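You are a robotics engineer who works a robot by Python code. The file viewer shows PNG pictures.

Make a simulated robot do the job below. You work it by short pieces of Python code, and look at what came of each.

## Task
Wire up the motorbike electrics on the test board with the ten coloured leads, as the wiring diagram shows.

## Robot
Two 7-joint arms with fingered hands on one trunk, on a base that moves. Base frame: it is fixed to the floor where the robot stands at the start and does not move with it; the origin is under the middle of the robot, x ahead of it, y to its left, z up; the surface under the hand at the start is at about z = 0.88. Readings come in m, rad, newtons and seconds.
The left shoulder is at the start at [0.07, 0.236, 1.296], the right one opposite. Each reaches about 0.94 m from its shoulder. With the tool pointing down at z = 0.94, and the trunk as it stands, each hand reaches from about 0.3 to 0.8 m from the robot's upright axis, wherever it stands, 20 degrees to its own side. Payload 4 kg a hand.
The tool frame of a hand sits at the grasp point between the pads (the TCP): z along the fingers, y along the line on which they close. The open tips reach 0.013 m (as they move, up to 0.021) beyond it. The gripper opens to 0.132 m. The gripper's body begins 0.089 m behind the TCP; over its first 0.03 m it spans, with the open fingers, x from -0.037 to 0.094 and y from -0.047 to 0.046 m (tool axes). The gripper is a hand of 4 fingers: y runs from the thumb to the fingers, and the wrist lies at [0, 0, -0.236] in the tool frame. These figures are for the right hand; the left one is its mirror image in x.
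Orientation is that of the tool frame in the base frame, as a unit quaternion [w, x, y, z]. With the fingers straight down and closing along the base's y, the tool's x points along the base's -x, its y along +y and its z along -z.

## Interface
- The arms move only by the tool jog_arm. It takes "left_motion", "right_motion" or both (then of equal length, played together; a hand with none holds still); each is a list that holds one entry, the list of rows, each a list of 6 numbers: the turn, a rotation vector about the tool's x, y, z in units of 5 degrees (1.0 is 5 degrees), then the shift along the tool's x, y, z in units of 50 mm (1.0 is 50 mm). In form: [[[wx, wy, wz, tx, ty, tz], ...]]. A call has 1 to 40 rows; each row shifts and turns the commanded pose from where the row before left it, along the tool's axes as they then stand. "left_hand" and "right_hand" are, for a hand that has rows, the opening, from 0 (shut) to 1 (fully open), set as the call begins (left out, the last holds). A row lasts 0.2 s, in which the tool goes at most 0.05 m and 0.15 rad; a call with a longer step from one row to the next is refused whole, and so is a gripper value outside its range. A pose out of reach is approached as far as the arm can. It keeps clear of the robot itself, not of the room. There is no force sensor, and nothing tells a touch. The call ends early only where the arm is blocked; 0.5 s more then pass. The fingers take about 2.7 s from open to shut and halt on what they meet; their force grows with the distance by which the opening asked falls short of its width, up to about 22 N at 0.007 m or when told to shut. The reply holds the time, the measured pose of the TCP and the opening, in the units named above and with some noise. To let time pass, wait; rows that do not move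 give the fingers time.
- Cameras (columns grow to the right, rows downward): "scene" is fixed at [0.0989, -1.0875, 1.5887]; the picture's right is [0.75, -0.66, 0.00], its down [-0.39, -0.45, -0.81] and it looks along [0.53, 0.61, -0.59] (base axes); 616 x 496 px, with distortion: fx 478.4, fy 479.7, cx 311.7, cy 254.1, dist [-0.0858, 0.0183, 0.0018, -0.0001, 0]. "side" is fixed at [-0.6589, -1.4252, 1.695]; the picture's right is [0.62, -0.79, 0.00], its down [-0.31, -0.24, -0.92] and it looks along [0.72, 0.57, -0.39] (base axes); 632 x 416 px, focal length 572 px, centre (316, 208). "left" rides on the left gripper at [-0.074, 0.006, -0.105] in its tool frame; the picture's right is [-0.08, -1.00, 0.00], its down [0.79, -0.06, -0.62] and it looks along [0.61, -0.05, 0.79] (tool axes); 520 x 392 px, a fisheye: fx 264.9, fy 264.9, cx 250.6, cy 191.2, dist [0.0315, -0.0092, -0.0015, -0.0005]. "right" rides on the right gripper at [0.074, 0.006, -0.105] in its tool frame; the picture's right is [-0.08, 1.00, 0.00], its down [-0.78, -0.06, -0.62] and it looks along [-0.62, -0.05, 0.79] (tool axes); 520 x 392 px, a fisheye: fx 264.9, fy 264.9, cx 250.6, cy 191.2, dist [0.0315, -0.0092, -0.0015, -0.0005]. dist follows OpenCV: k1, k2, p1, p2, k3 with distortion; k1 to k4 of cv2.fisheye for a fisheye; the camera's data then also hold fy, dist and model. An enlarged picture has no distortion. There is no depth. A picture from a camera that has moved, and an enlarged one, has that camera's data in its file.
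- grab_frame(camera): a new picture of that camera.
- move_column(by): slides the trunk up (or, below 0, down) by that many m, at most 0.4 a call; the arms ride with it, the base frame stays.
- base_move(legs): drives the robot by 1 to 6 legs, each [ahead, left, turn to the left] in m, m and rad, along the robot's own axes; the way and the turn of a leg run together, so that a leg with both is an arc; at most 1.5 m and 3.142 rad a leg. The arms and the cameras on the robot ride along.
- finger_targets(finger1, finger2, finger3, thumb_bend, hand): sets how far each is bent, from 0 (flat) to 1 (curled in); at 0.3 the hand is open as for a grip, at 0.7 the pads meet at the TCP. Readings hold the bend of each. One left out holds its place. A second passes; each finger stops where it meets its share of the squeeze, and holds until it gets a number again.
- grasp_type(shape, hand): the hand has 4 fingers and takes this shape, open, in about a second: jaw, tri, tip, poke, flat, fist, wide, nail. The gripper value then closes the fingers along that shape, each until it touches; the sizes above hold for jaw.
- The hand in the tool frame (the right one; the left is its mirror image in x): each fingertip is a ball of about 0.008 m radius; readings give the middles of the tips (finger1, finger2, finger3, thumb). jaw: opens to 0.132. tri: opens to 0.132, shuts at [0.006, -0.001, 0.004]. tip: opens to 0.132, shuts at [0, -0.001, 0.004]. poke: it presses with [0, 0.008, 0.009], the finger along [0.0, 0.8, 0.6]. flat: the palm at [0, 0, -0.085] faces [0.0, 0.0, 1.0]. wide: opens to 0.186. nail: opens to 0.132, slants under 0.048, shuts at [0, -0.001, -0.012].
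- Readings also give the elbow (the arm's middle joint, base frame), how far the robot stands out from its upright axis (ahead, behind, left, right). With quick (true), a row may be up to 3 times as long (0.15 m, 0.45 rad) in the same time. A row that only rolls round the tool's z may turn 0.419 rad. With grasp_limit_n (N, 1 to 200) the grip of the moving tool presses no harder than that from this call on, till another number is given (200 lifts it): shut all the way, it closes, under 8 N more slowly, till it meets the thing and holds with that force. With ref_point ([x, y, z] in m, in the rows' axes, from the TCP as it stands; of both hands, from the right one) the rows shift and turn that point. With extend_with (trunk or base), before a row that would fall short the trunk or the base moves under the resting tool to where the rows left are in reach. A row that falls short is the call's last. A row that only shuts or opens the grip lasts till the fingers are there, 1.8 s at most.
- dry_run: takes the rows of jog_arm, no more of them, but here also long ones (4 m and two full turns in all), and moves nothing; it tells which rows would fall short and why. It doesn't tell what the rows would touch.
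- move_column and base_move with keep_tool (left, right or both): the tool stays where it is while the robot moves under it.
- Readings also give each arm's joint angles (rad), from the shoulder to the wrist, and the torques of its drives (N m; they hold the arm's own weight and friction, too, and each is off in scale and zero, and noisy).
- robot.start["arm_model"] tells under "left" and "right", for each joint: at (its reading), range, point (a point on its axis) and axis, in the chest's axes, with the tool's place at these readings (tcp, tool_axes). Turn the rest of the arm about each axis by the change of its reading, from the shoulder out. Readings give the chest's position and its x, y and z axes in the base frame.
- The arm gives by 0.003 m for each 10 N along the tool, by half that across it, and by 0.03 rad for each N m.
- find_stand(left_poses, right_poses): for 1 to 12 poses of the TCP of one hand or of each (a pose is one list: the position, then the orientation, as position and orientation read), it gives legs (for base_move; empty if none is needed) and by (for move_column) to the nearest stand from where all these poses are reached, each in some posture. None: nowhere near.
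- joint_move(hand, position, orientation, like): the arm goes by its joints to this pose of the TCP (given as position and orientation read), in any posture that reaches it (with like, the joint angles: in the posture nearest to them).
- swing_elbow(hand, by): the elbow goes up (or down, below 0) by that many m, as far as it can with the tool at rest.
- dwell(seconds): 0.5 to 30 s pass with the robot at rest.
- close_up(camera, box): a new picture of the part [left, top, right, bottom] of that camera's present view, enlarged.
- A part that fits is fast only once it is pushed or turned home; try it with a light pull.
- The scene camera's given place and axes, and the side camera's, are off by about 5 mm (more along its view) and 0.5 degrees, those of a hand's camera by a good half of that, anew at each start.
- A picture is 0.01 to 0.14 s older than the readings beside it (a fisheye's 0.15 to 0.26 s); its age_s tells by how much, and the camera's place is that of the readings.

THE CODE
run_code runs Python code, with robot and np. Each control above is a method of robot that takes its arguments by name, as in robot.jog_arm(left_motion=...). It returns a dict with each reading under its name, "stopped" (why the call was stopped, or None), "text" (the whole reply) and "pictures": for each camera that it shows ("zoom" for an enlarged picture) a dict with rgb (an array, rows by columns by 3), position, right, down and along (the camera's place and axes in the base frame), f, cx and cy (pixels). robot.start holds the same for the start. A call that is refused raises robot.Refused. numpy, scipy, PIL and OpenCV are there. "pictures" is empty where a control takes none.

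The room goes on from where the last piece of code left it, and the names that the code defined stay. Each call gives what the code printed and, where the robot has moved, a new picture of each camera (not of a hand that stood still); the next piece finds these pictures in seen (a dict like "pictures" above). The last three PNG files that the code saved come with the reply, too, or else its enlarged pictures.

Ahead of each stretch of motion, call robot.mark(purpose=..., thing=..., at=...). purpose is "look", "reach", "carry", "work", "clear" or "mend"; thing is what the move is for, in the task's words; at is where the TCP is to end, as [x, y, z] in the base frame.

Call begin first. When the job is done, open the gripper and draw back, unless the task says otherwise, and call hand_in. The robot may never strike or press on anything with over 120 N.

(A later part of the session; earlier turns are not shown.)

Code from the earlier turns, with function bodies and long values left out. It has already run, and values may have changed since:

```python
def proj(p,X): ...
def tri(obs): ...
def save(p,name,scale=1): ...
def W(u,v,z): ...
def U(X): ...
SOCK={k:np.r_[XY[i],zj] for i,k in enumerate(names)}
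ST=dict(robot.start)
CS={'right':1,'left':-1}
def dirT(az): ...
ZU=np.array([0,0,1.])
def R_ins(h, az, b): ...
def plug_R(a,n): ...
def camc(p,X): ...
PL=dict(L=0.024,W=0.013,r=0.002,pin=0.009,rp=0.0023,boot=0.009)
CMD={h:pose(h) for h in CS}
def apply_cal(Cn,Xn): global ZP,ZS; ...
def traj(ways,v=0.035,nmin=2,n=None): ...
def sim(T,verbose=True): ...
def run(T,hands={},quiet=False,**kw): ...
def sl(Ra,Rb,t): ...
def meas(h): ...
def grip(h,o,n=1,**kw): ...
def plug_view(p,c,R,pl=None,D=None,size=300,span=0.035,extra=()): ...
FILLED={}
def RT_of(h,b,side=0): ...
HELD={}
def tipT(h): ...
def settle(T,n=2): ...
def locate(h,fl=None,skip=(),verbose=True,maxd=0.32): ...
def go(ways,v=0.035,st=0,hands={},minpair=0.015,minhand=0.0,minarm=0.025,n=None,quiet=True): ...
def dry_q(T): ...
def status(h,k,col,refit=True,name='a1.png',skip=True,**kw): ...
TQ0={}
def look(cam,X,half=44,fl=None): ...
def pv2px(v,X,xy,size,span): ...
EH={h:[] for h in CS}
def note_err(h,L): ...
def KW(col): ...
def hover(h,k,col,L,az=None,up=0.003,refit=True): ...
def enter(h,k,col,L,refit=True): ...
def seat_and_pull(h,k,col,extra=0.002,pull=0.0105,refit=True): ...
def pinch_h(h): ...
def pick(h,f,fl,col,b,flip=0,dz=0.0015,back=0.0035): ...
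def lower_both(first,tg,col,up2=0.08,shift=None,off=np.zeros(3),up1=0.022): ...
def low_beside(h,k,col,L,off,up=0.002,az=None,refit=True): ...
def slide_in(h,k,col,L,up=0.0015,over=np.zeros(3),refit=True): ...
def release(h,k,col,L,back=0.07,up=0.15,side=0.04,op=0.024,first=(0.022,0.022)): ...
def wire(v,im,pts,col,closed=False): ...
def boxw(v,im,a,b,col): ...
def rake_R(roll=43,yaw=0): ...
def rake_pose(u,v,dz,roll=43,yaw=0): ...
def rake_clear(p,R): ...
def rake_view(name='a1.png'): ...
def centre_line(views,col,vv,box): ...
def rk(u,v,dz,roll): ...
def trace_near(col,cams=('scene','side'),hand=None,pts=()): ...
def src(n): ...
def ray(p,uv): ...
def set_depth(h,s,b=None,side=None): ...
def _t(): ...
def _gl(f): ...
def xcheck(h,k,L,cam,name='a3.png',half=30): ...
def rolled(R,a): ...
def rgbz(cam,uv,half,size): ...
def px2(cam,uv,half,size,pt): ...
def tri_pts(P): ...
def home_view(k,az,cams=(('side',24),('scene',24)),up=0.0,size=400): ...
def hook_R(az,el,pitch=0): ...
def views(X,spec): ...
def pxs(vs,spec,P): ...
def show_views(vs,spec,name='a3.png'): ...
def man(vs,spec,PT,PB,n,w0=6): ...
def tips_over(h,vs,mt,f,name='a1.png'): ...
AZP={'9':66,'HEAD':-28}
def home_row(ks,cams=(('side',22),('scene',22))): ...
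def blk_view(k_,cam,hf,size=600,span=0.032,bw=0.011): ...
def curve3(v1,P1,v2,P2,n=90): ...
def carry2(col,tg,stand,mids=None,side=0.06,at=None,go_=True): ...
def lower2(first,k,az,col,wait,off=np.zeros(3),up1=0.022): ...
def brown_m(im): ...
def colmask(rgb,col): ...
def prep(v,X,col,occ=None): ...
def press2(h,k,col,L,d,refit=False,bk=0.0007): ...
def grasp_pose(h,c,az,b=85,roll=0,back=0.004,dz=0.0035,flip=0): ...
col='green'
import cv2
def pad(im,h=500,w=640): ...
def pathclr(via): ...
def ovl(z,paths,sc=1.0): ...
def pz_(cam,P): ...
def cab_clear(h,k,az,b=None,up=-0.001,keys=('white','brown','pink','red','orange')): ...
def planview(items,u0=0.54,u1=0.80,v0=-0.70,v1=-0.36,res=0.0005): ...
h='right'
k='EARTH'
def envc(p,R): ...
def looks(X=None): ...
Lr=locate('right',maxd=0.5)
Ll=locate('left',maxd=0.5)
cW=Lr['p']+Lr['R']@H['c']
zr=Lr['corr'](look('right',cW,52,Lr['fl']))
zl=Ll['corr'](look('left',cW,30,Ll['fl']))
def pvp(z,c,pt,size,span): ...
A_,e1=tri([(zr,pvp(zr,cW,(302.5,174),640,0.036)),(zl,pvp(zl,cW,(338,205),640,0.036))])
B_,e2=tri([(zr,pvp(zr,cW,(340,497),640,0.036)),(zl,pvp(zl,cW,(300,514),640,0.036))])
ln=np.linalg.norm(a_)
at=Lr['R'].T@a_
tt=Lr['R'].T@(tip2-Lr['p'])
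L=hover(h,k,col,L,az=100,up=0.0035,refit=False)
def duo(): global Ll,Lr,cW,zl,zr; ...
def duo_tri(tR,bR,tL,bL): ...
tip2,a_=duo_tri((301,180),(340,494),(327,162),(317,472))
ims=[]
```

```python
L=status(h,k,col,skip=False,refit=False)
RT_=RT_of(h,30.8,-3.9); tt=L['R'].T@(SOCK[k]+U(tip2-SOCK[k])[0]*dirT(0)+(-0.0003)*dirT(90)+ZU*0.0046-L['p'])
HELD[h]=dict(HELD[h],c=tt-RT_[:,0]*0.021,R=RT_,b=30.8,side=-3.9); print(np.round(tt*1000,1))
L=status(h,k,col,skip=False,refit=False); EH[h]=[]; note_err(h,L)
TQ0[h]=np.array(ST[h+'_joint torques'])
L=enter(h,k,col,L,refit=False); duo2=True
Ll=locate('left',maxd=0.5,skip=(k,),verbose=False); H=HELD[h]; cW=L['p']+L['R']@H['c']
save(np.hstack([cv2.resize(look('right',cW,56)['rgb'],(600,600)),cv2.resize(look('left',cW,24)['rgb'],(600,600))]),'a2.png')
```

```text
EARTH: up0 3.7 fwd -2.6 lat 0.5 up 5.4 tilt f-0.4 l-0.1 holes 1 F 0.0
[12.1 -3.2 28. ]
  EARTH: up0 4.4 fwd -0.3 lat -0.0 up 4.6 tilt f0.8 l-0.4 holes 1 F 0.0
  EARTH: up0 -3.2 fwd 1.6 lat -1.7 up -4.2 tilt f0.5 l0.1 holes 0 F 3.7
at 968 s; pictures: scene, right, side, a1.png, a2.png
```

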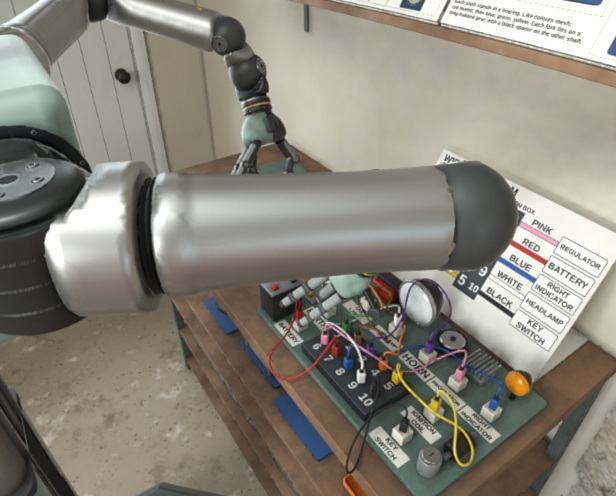

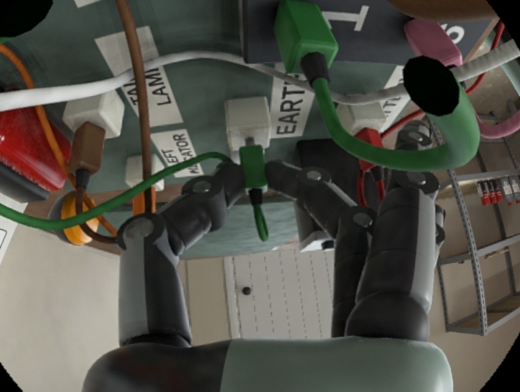

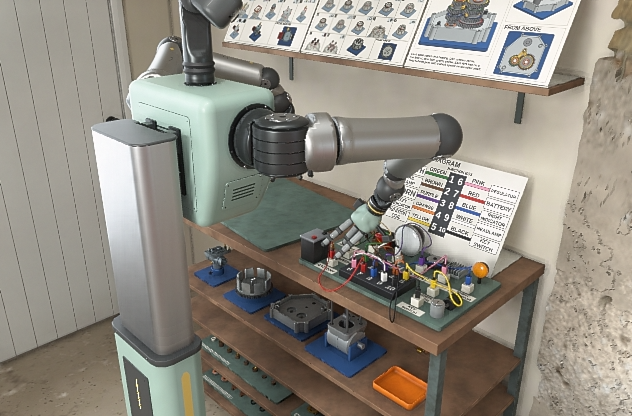

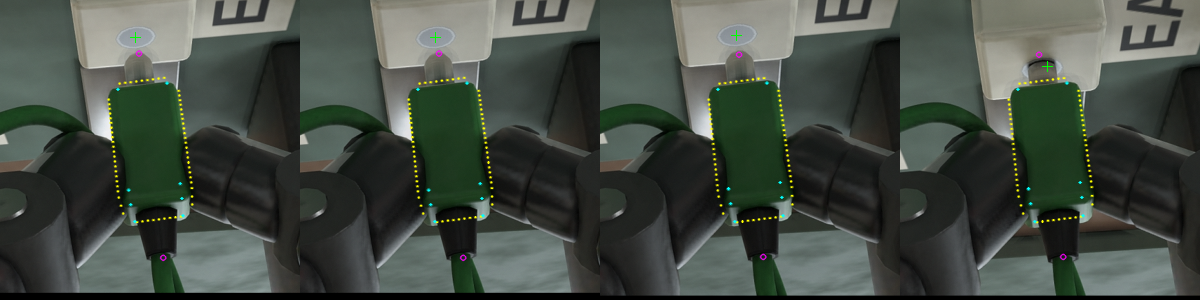

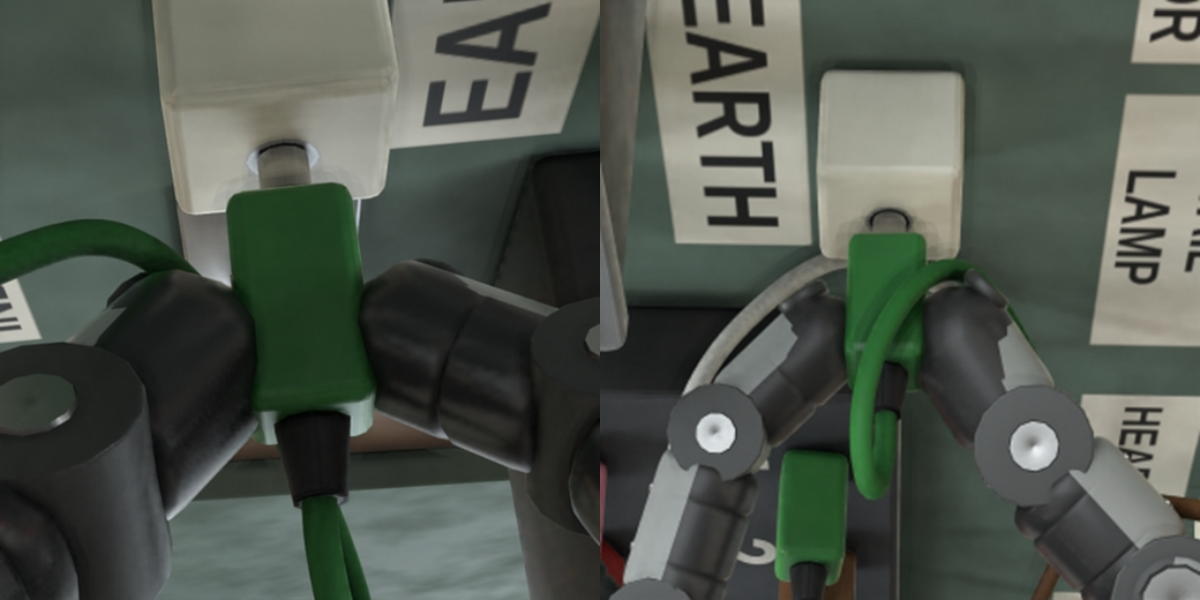

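```python
L=press2(h,k,col,L,d=0.0105,bk=0.0005,refit=False); AZP[k]=100
cW=L['p']+L['R']@HELD[h]['c']
save(np.hstack([cv2.resize(look('right',cW,56)['rgb'],(600,600)),cv2.resize(look('left',cW,24)['rgb'],(600,600))]),'a2.png')
save(np.hstack([look('side',W(0.64,-0.52,ZS+0.04),46)['rgb'],look('scene',W(0.64,-0.52,ZS+0.03),56)['rgb'][42:458]]),'a3.png')
```

```text
EARTH: up0 -11.1 fwd 0.1 lat -0.1 up -11.2 tilt f0.4 l0.1 holes 0 F 9.6
at 970 s; pictures: scene, right, side, a1.png, a2.png, a3.png
```

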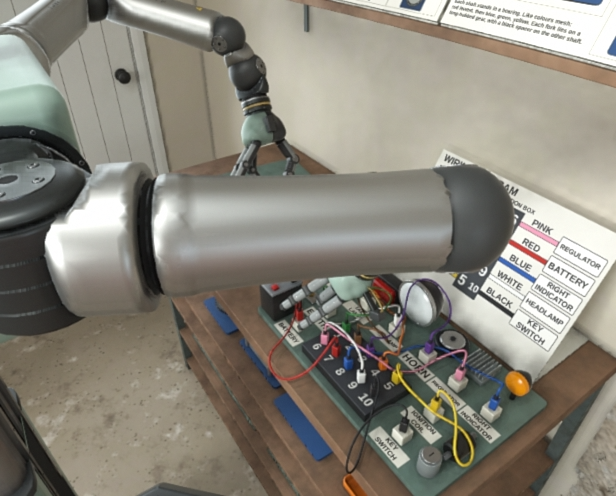

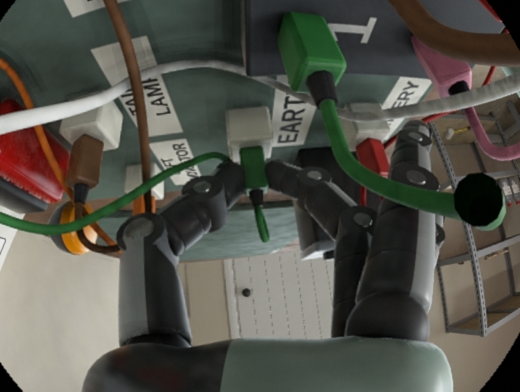

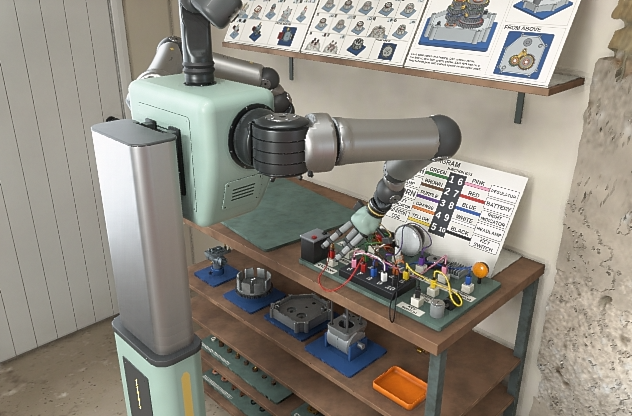

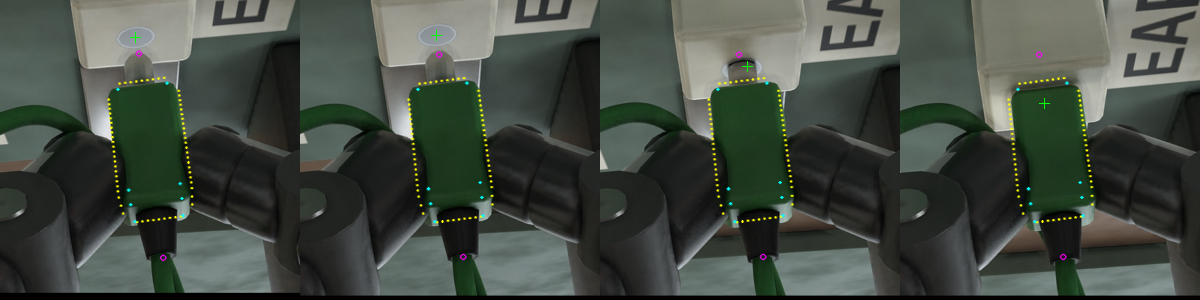

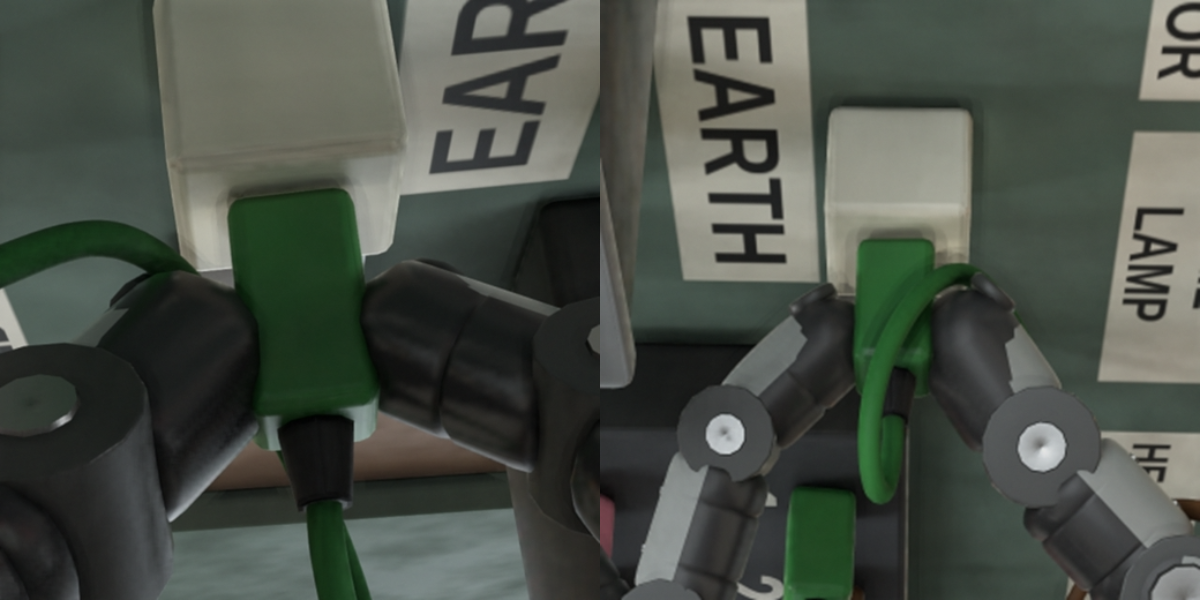

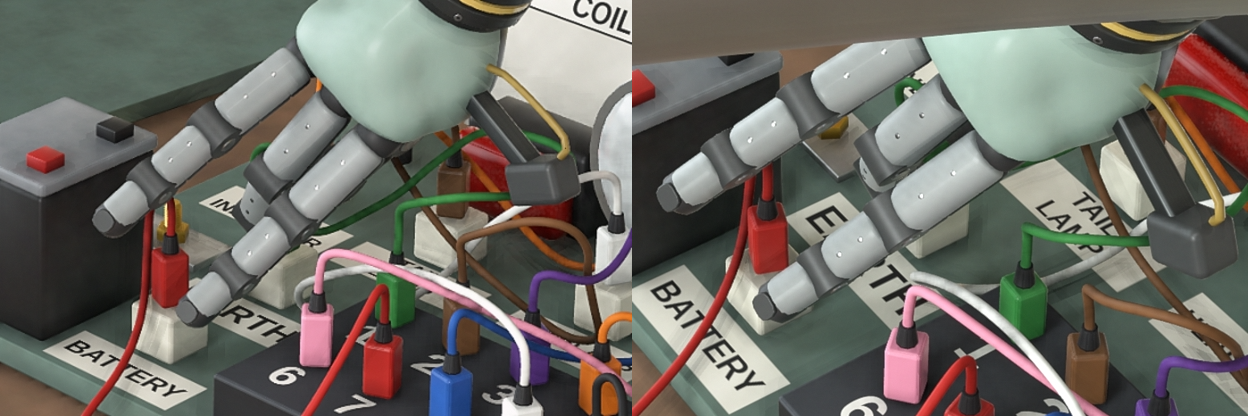

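```python
im0=np.hstack([cv2.resize(look('right',cW,56)['rgb'],(450,450)),cv2.resize(look('left',cW,24)['rgb'],(450,450))])
L=seat_and_pull(h,k,col,extra=0.0025,pull=0.0095,refit=False)
im1=np.hstack([cv2.resize(look('right',cW,56)['rgb'],(450,450)),cv2.resize(look('left',cW,24)['rgb'],(450,450))])
save(np.vstack([im0,im1]),'a2.png')
```

```text
pressed 12.7
  EARTH: up0 -9.2 fwd 1.2 lat -1.0 up -9.9 tilt f0.2 l0.3 holes 0 F -1.1
at 971 s; pictures: scene, side, a1.png, a2.png
```

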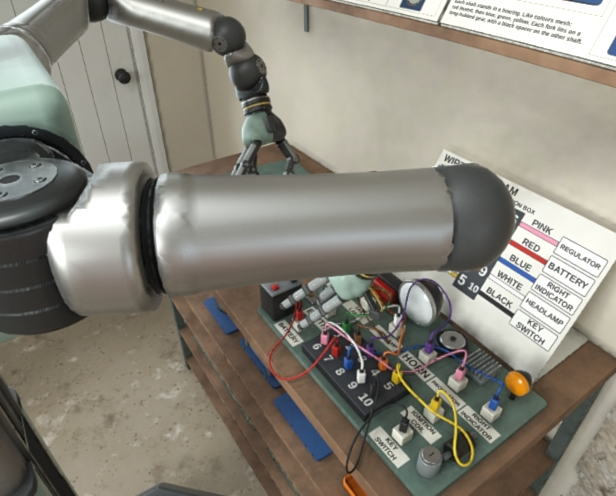

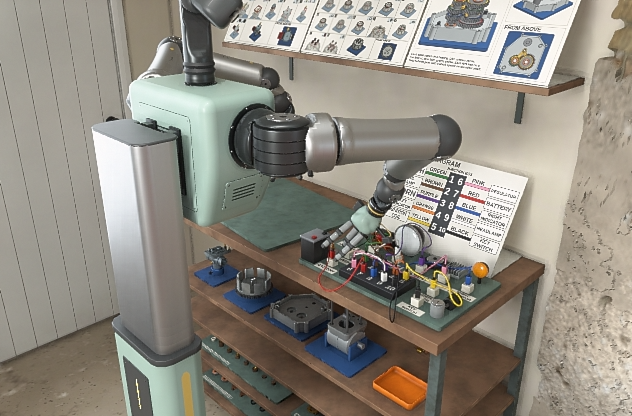

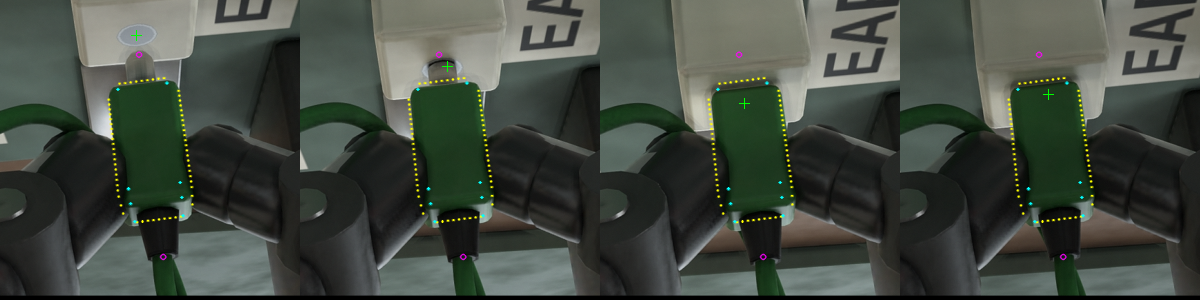

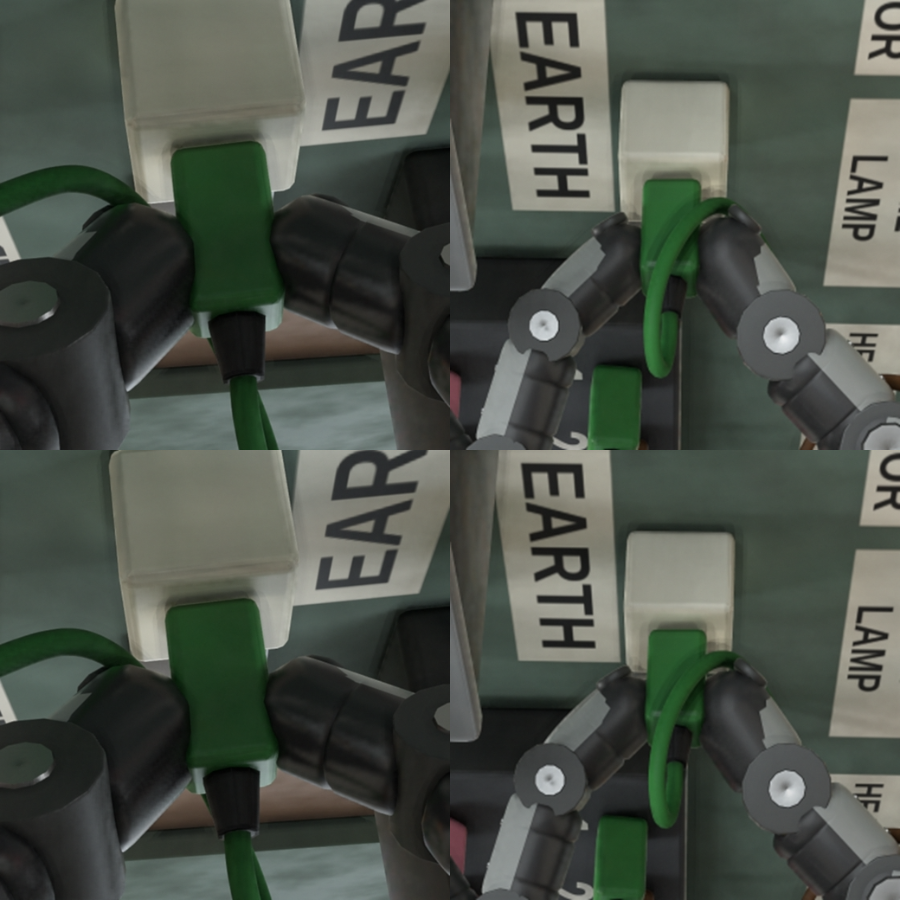

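```python
pm,Rm=meas(h); k2=pm+Rm@[0,-0.043,-0.04]; print(U(k2)-[0,0,ZS])
save(cv2.resize(look('right',k2,95)['rgb'],(760,760),interpolation=cv2.INTER_CUBIC),'a1.png')
save(cv2.resize(look('left',k2,45)['rgb'],(760,760),interpolation=cv2.INTER_CUBIC),'a2.png')
save(robot.grab_frame(camera='left')['pictures']['left']['rgb'],'a3.png',scale=2)
```

```text
[ 0.7079 -0.5022  0.0515]
at 971 s; pictures: a1.png, a2.png, a3.png
```

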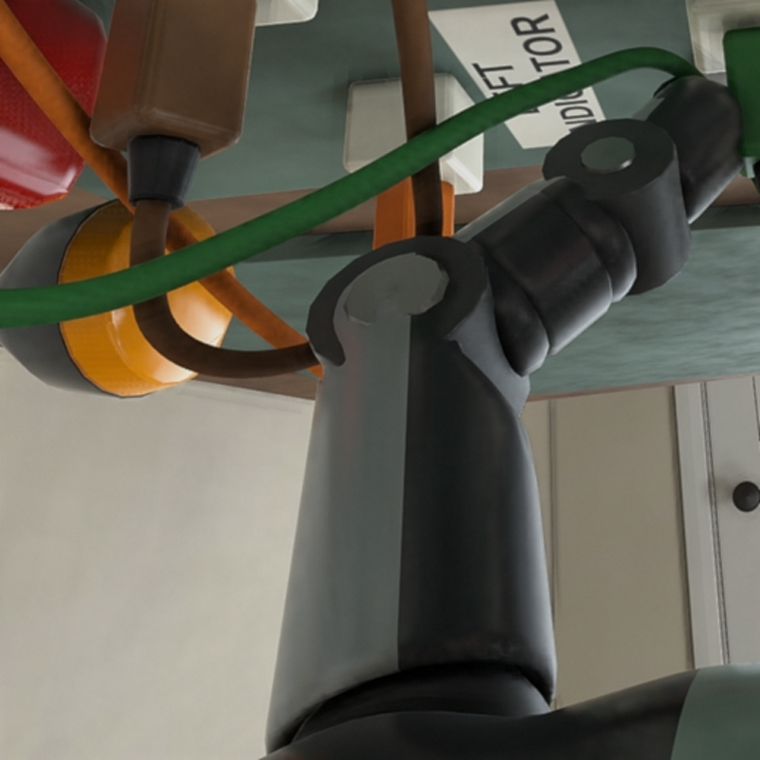

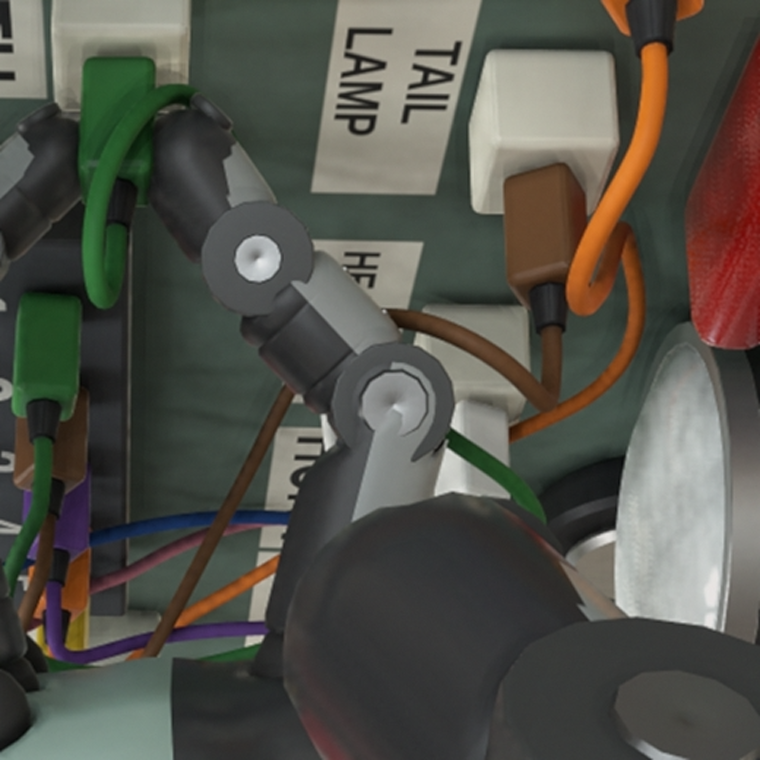

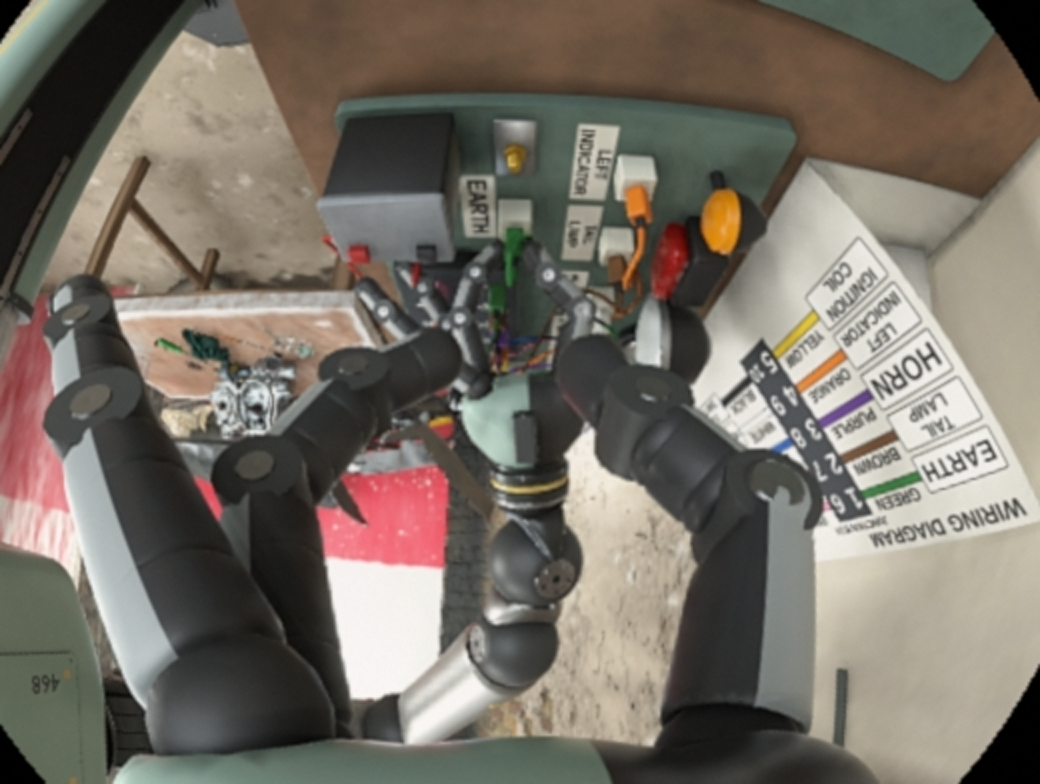

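```python
p,R=CMD[h]; hz=L['hz']; end=p+ZU*0.095-hz*0.015
robot.mark(purpose='clear',thing='green plug in socket EARTH',at=[float(x) for x in end])
grip(h,0.022/0.132,n=2); FILLED[k]=col; HELD.pop(h,None); TQ0.pop(h,None)
r=go({h:[(p+ZU*0.03-hz*0.005,R),(end,R)]},v=0.018,st=1,minhand=-0.004,minpair=0.005)
X=W(0.66,-0.53,ZS+0.06)
save(look('side',X,56),'a1.png'); save(look('scene',X,66),'a2.png'); save(look('left',X,70),'a3.png')
```

```text
grip right t 972.5 open 0.0235 [0.01, 0.63, 0.01, 0.62] [-0.0005, 0.0193, 0.0051] [0.0002, -0.0228, 0.0046]
at 975 s; pictures: scene, right, side, a1.png, a2.png, a3.png
```

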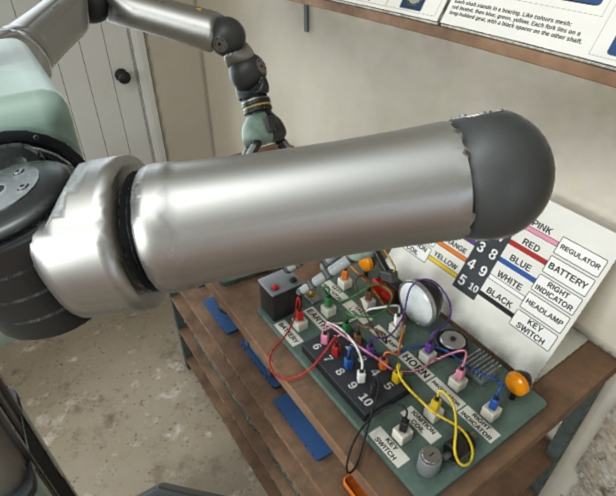

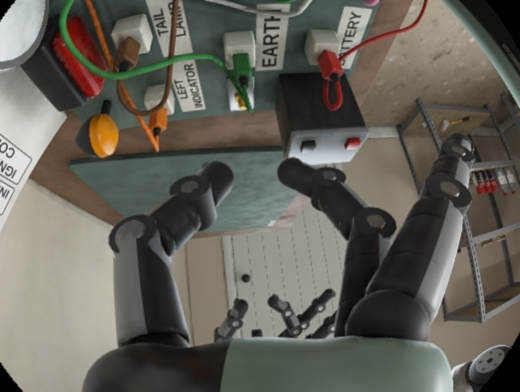

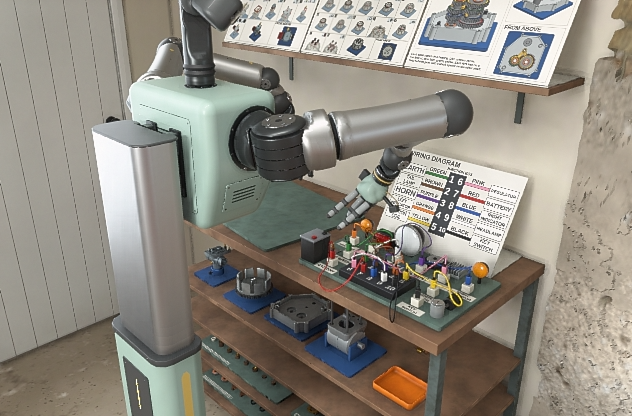

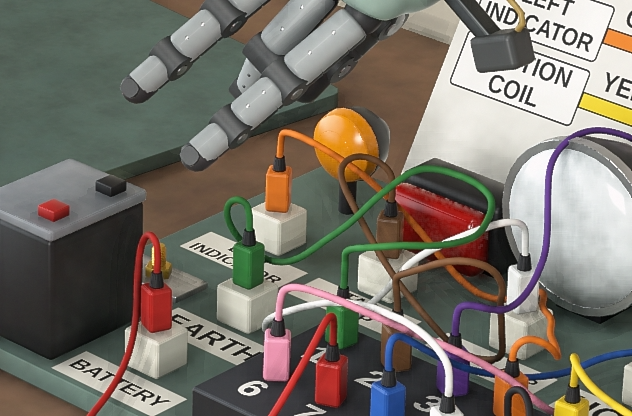

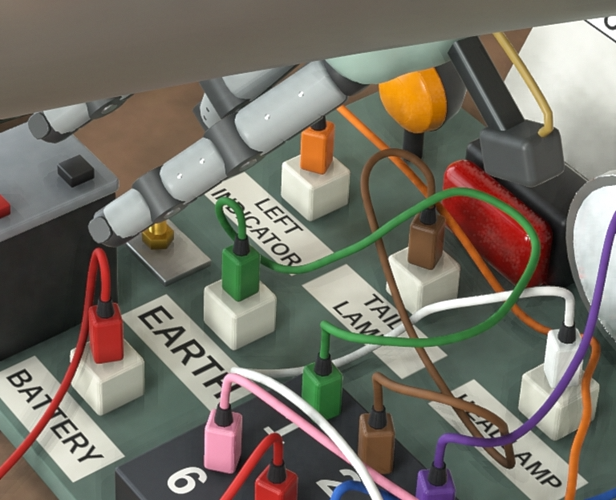

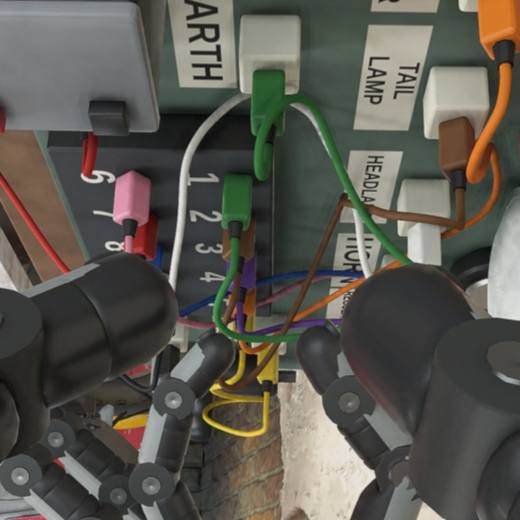

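```python
pr=(W(0.52,-0.64,1.19),R_ins('right',25,12)); pl_=(W(0.52,-0.30,1.19),R_ins('left',-35,12))
w={'right':[(CMD['right'][0]+ZU*0.075+W(-0.035,-0.04,0),sl(CMD['right'][1],pr[1],0.25)),pr],'left':[pl_]}
T=settle(traj(w,v=0.035),1); rep,pair=sim(T)
if dry_q(T) and pair>0.04 and min(rep[x][2] for x in CS)>0.02:
    robot.mark(purpose='clear',thing='hands clear of the test board',at=[float(x) for x in pr[0]]); run(T,hands={'left':1.0,'right':1.0})
```

```text
sim right jm,arm,hand,err [0.03  0.173 0.075 0.008] [ 2.06  0.87 -1.62  2.48 -1.44  0.28  1.21]
 sim left jm,arm,hand,err [0.03  0.16  0.153 0.007] [ 2.03  0.89 -1.58  2.48 -1.44  0.29  1.03]
 sim rows 16 pair 0.127
 dry: left hand would fall short: row 15 (row 15: joint 4, 5 at its end (1 is at the shoulder); short by 0.005 m and 0.017 rad; the last pose is in reach with the trunk moved by -0.05 m; with extend_with the robot looks for a place from which the rows are in reach) | right hand would fall short: row 15 (row 15: joint 4, 5 at its end (1 is at the shoulder); short by 0.005 m and 0.017 rad; the last pose is in reach with the trunk moved by -0.05 m; with extend_with the robot looks for a place from which the rows are in reach)
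at 975 s; pictures: scene, side
```

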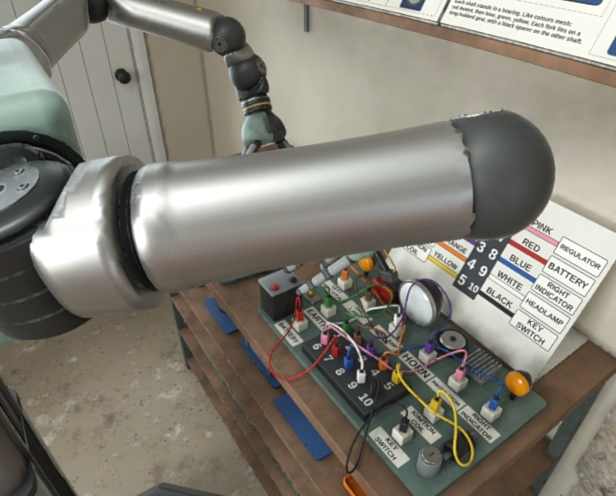

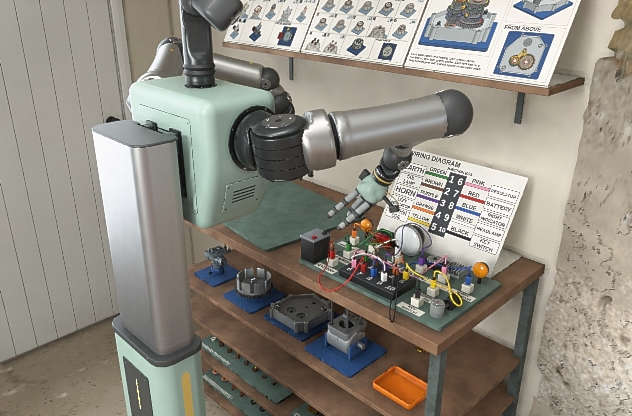

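```python
def lab(ks):
    im=home_row(ks)
    for i,k_ in enumerate(ks): cv2.putText(im,k_+' '+FILLED[k_],(i*360+6,22),0,0.7,(255,255,255),2)
    return im
save(lab(['1','2','3','4','5']),'a1.png'); save(lab(['6','7','8','9','10']),'a2.png'); save(lab(['EARTH','TAIL','HORN','LEFT','IGN']),'a3.png')
```

```text
at 975 s; pictures: a1.png, a2.png, a3.png
```

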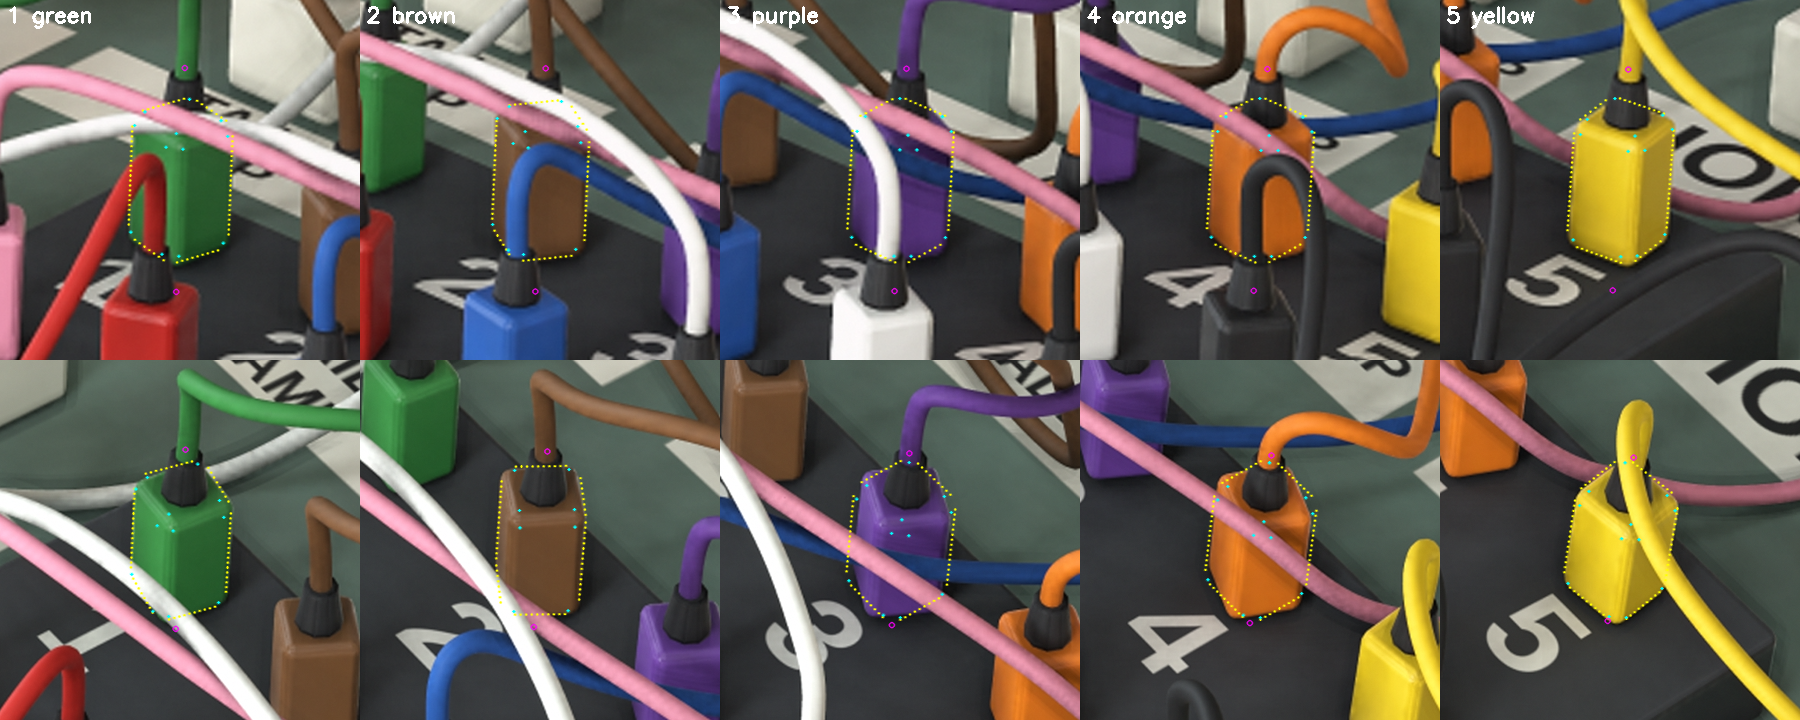

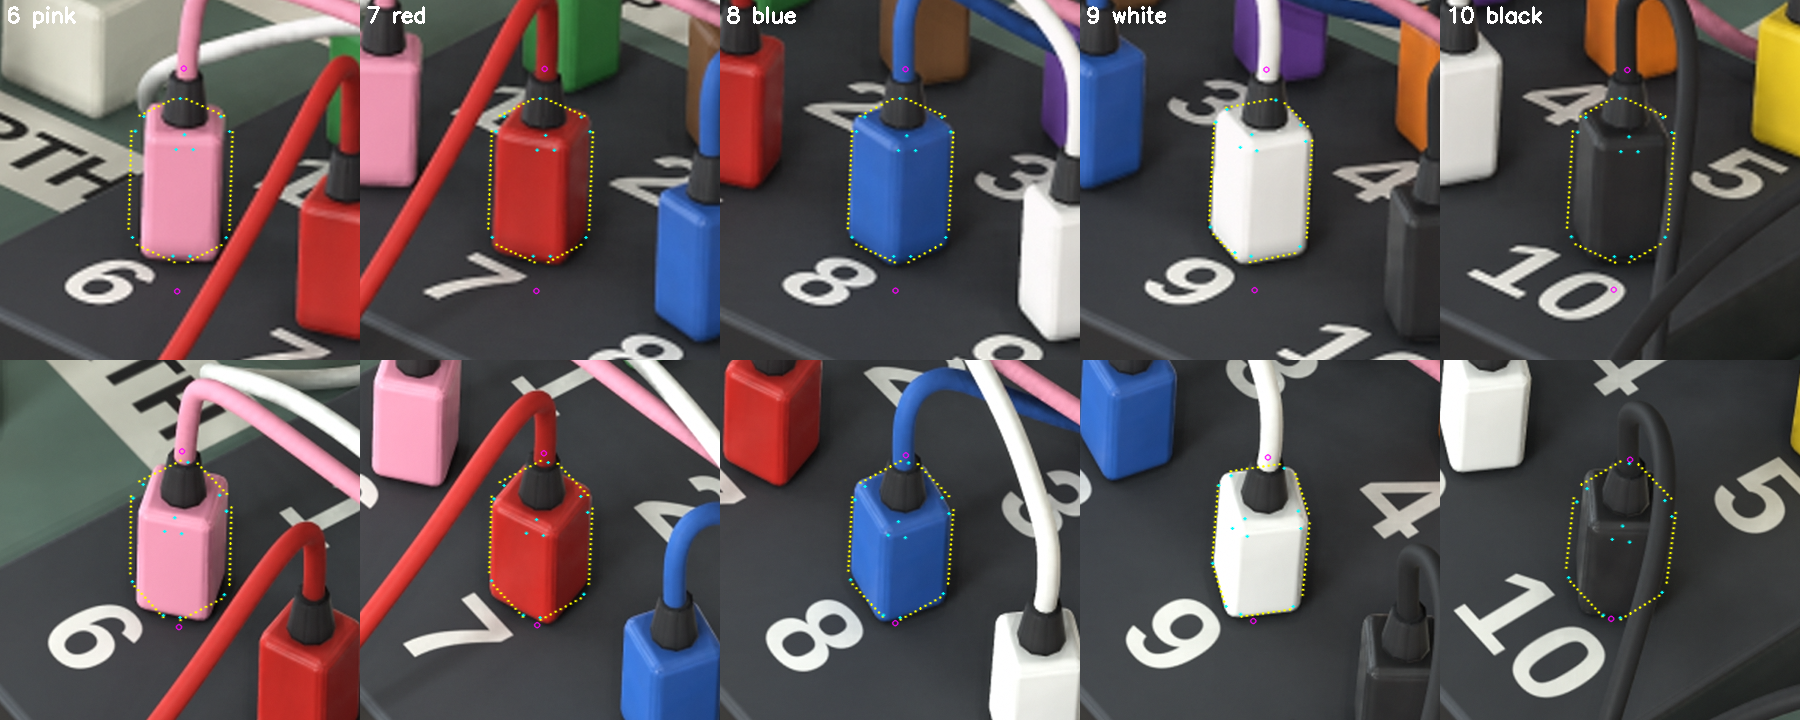

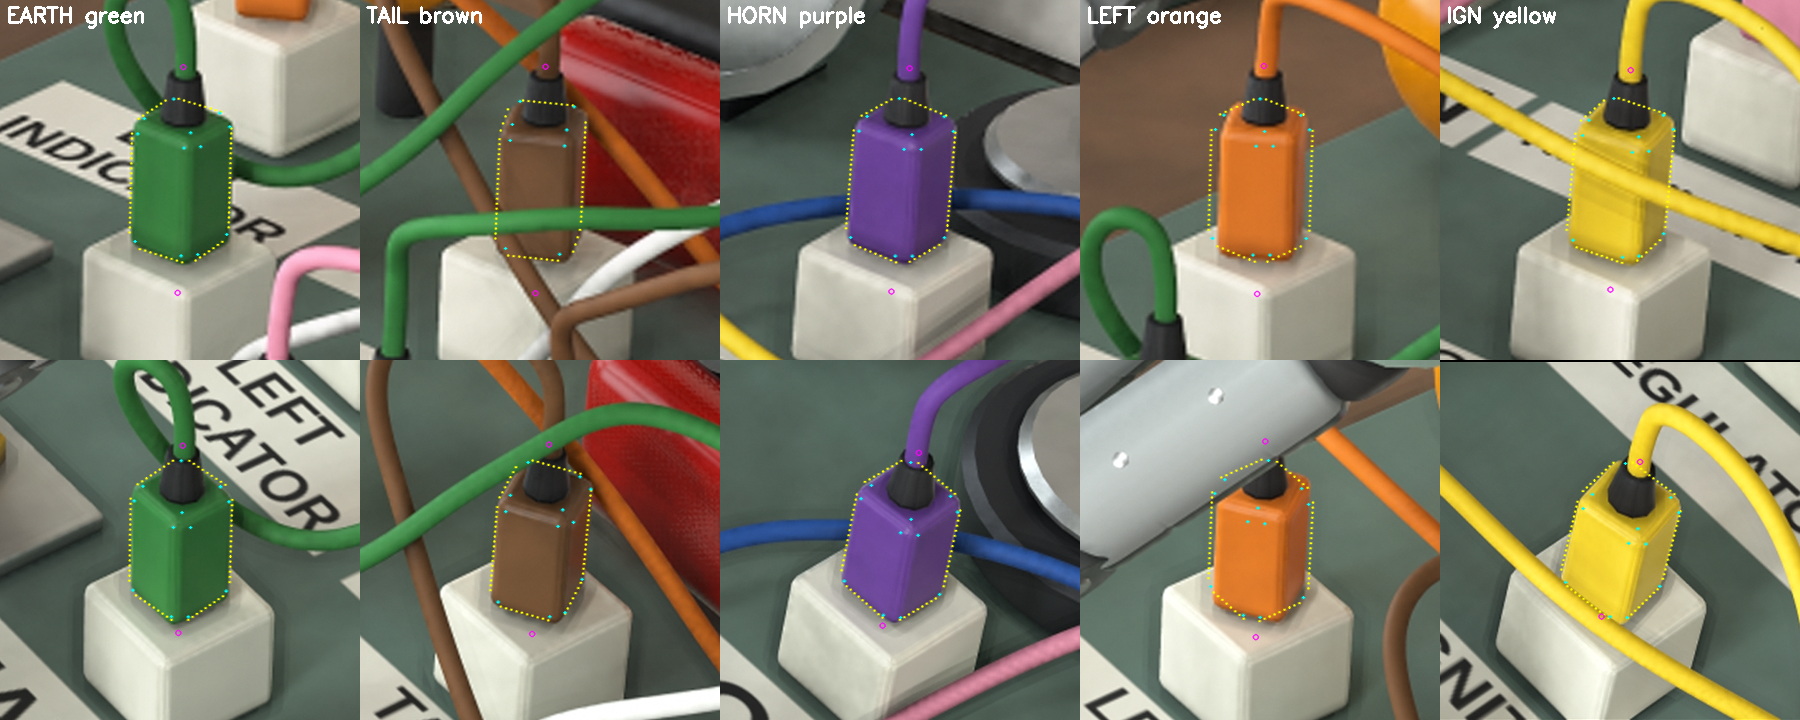

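```python
save(lab(['REG','BATT','RIGHT','HEAD','KEY']),'a1.png')
save(cv2.resize(look('side',W(0.93,-0.68,1.04),75)['rgb'],None,fx=1.6,fy=1.6,interpolation=cv2.INTER_CUBIC),'a2.png')
save(cv2.resize(look('scene',W(0.68,-0.64,ZS+0.01),150)['rgb'],None,fx=2,fy=2,interpolation=cv2.INTER_CUBIC),'a3.png')
```

```text
at 975 s; pictures: a1.png, a2.png, a3.png
```

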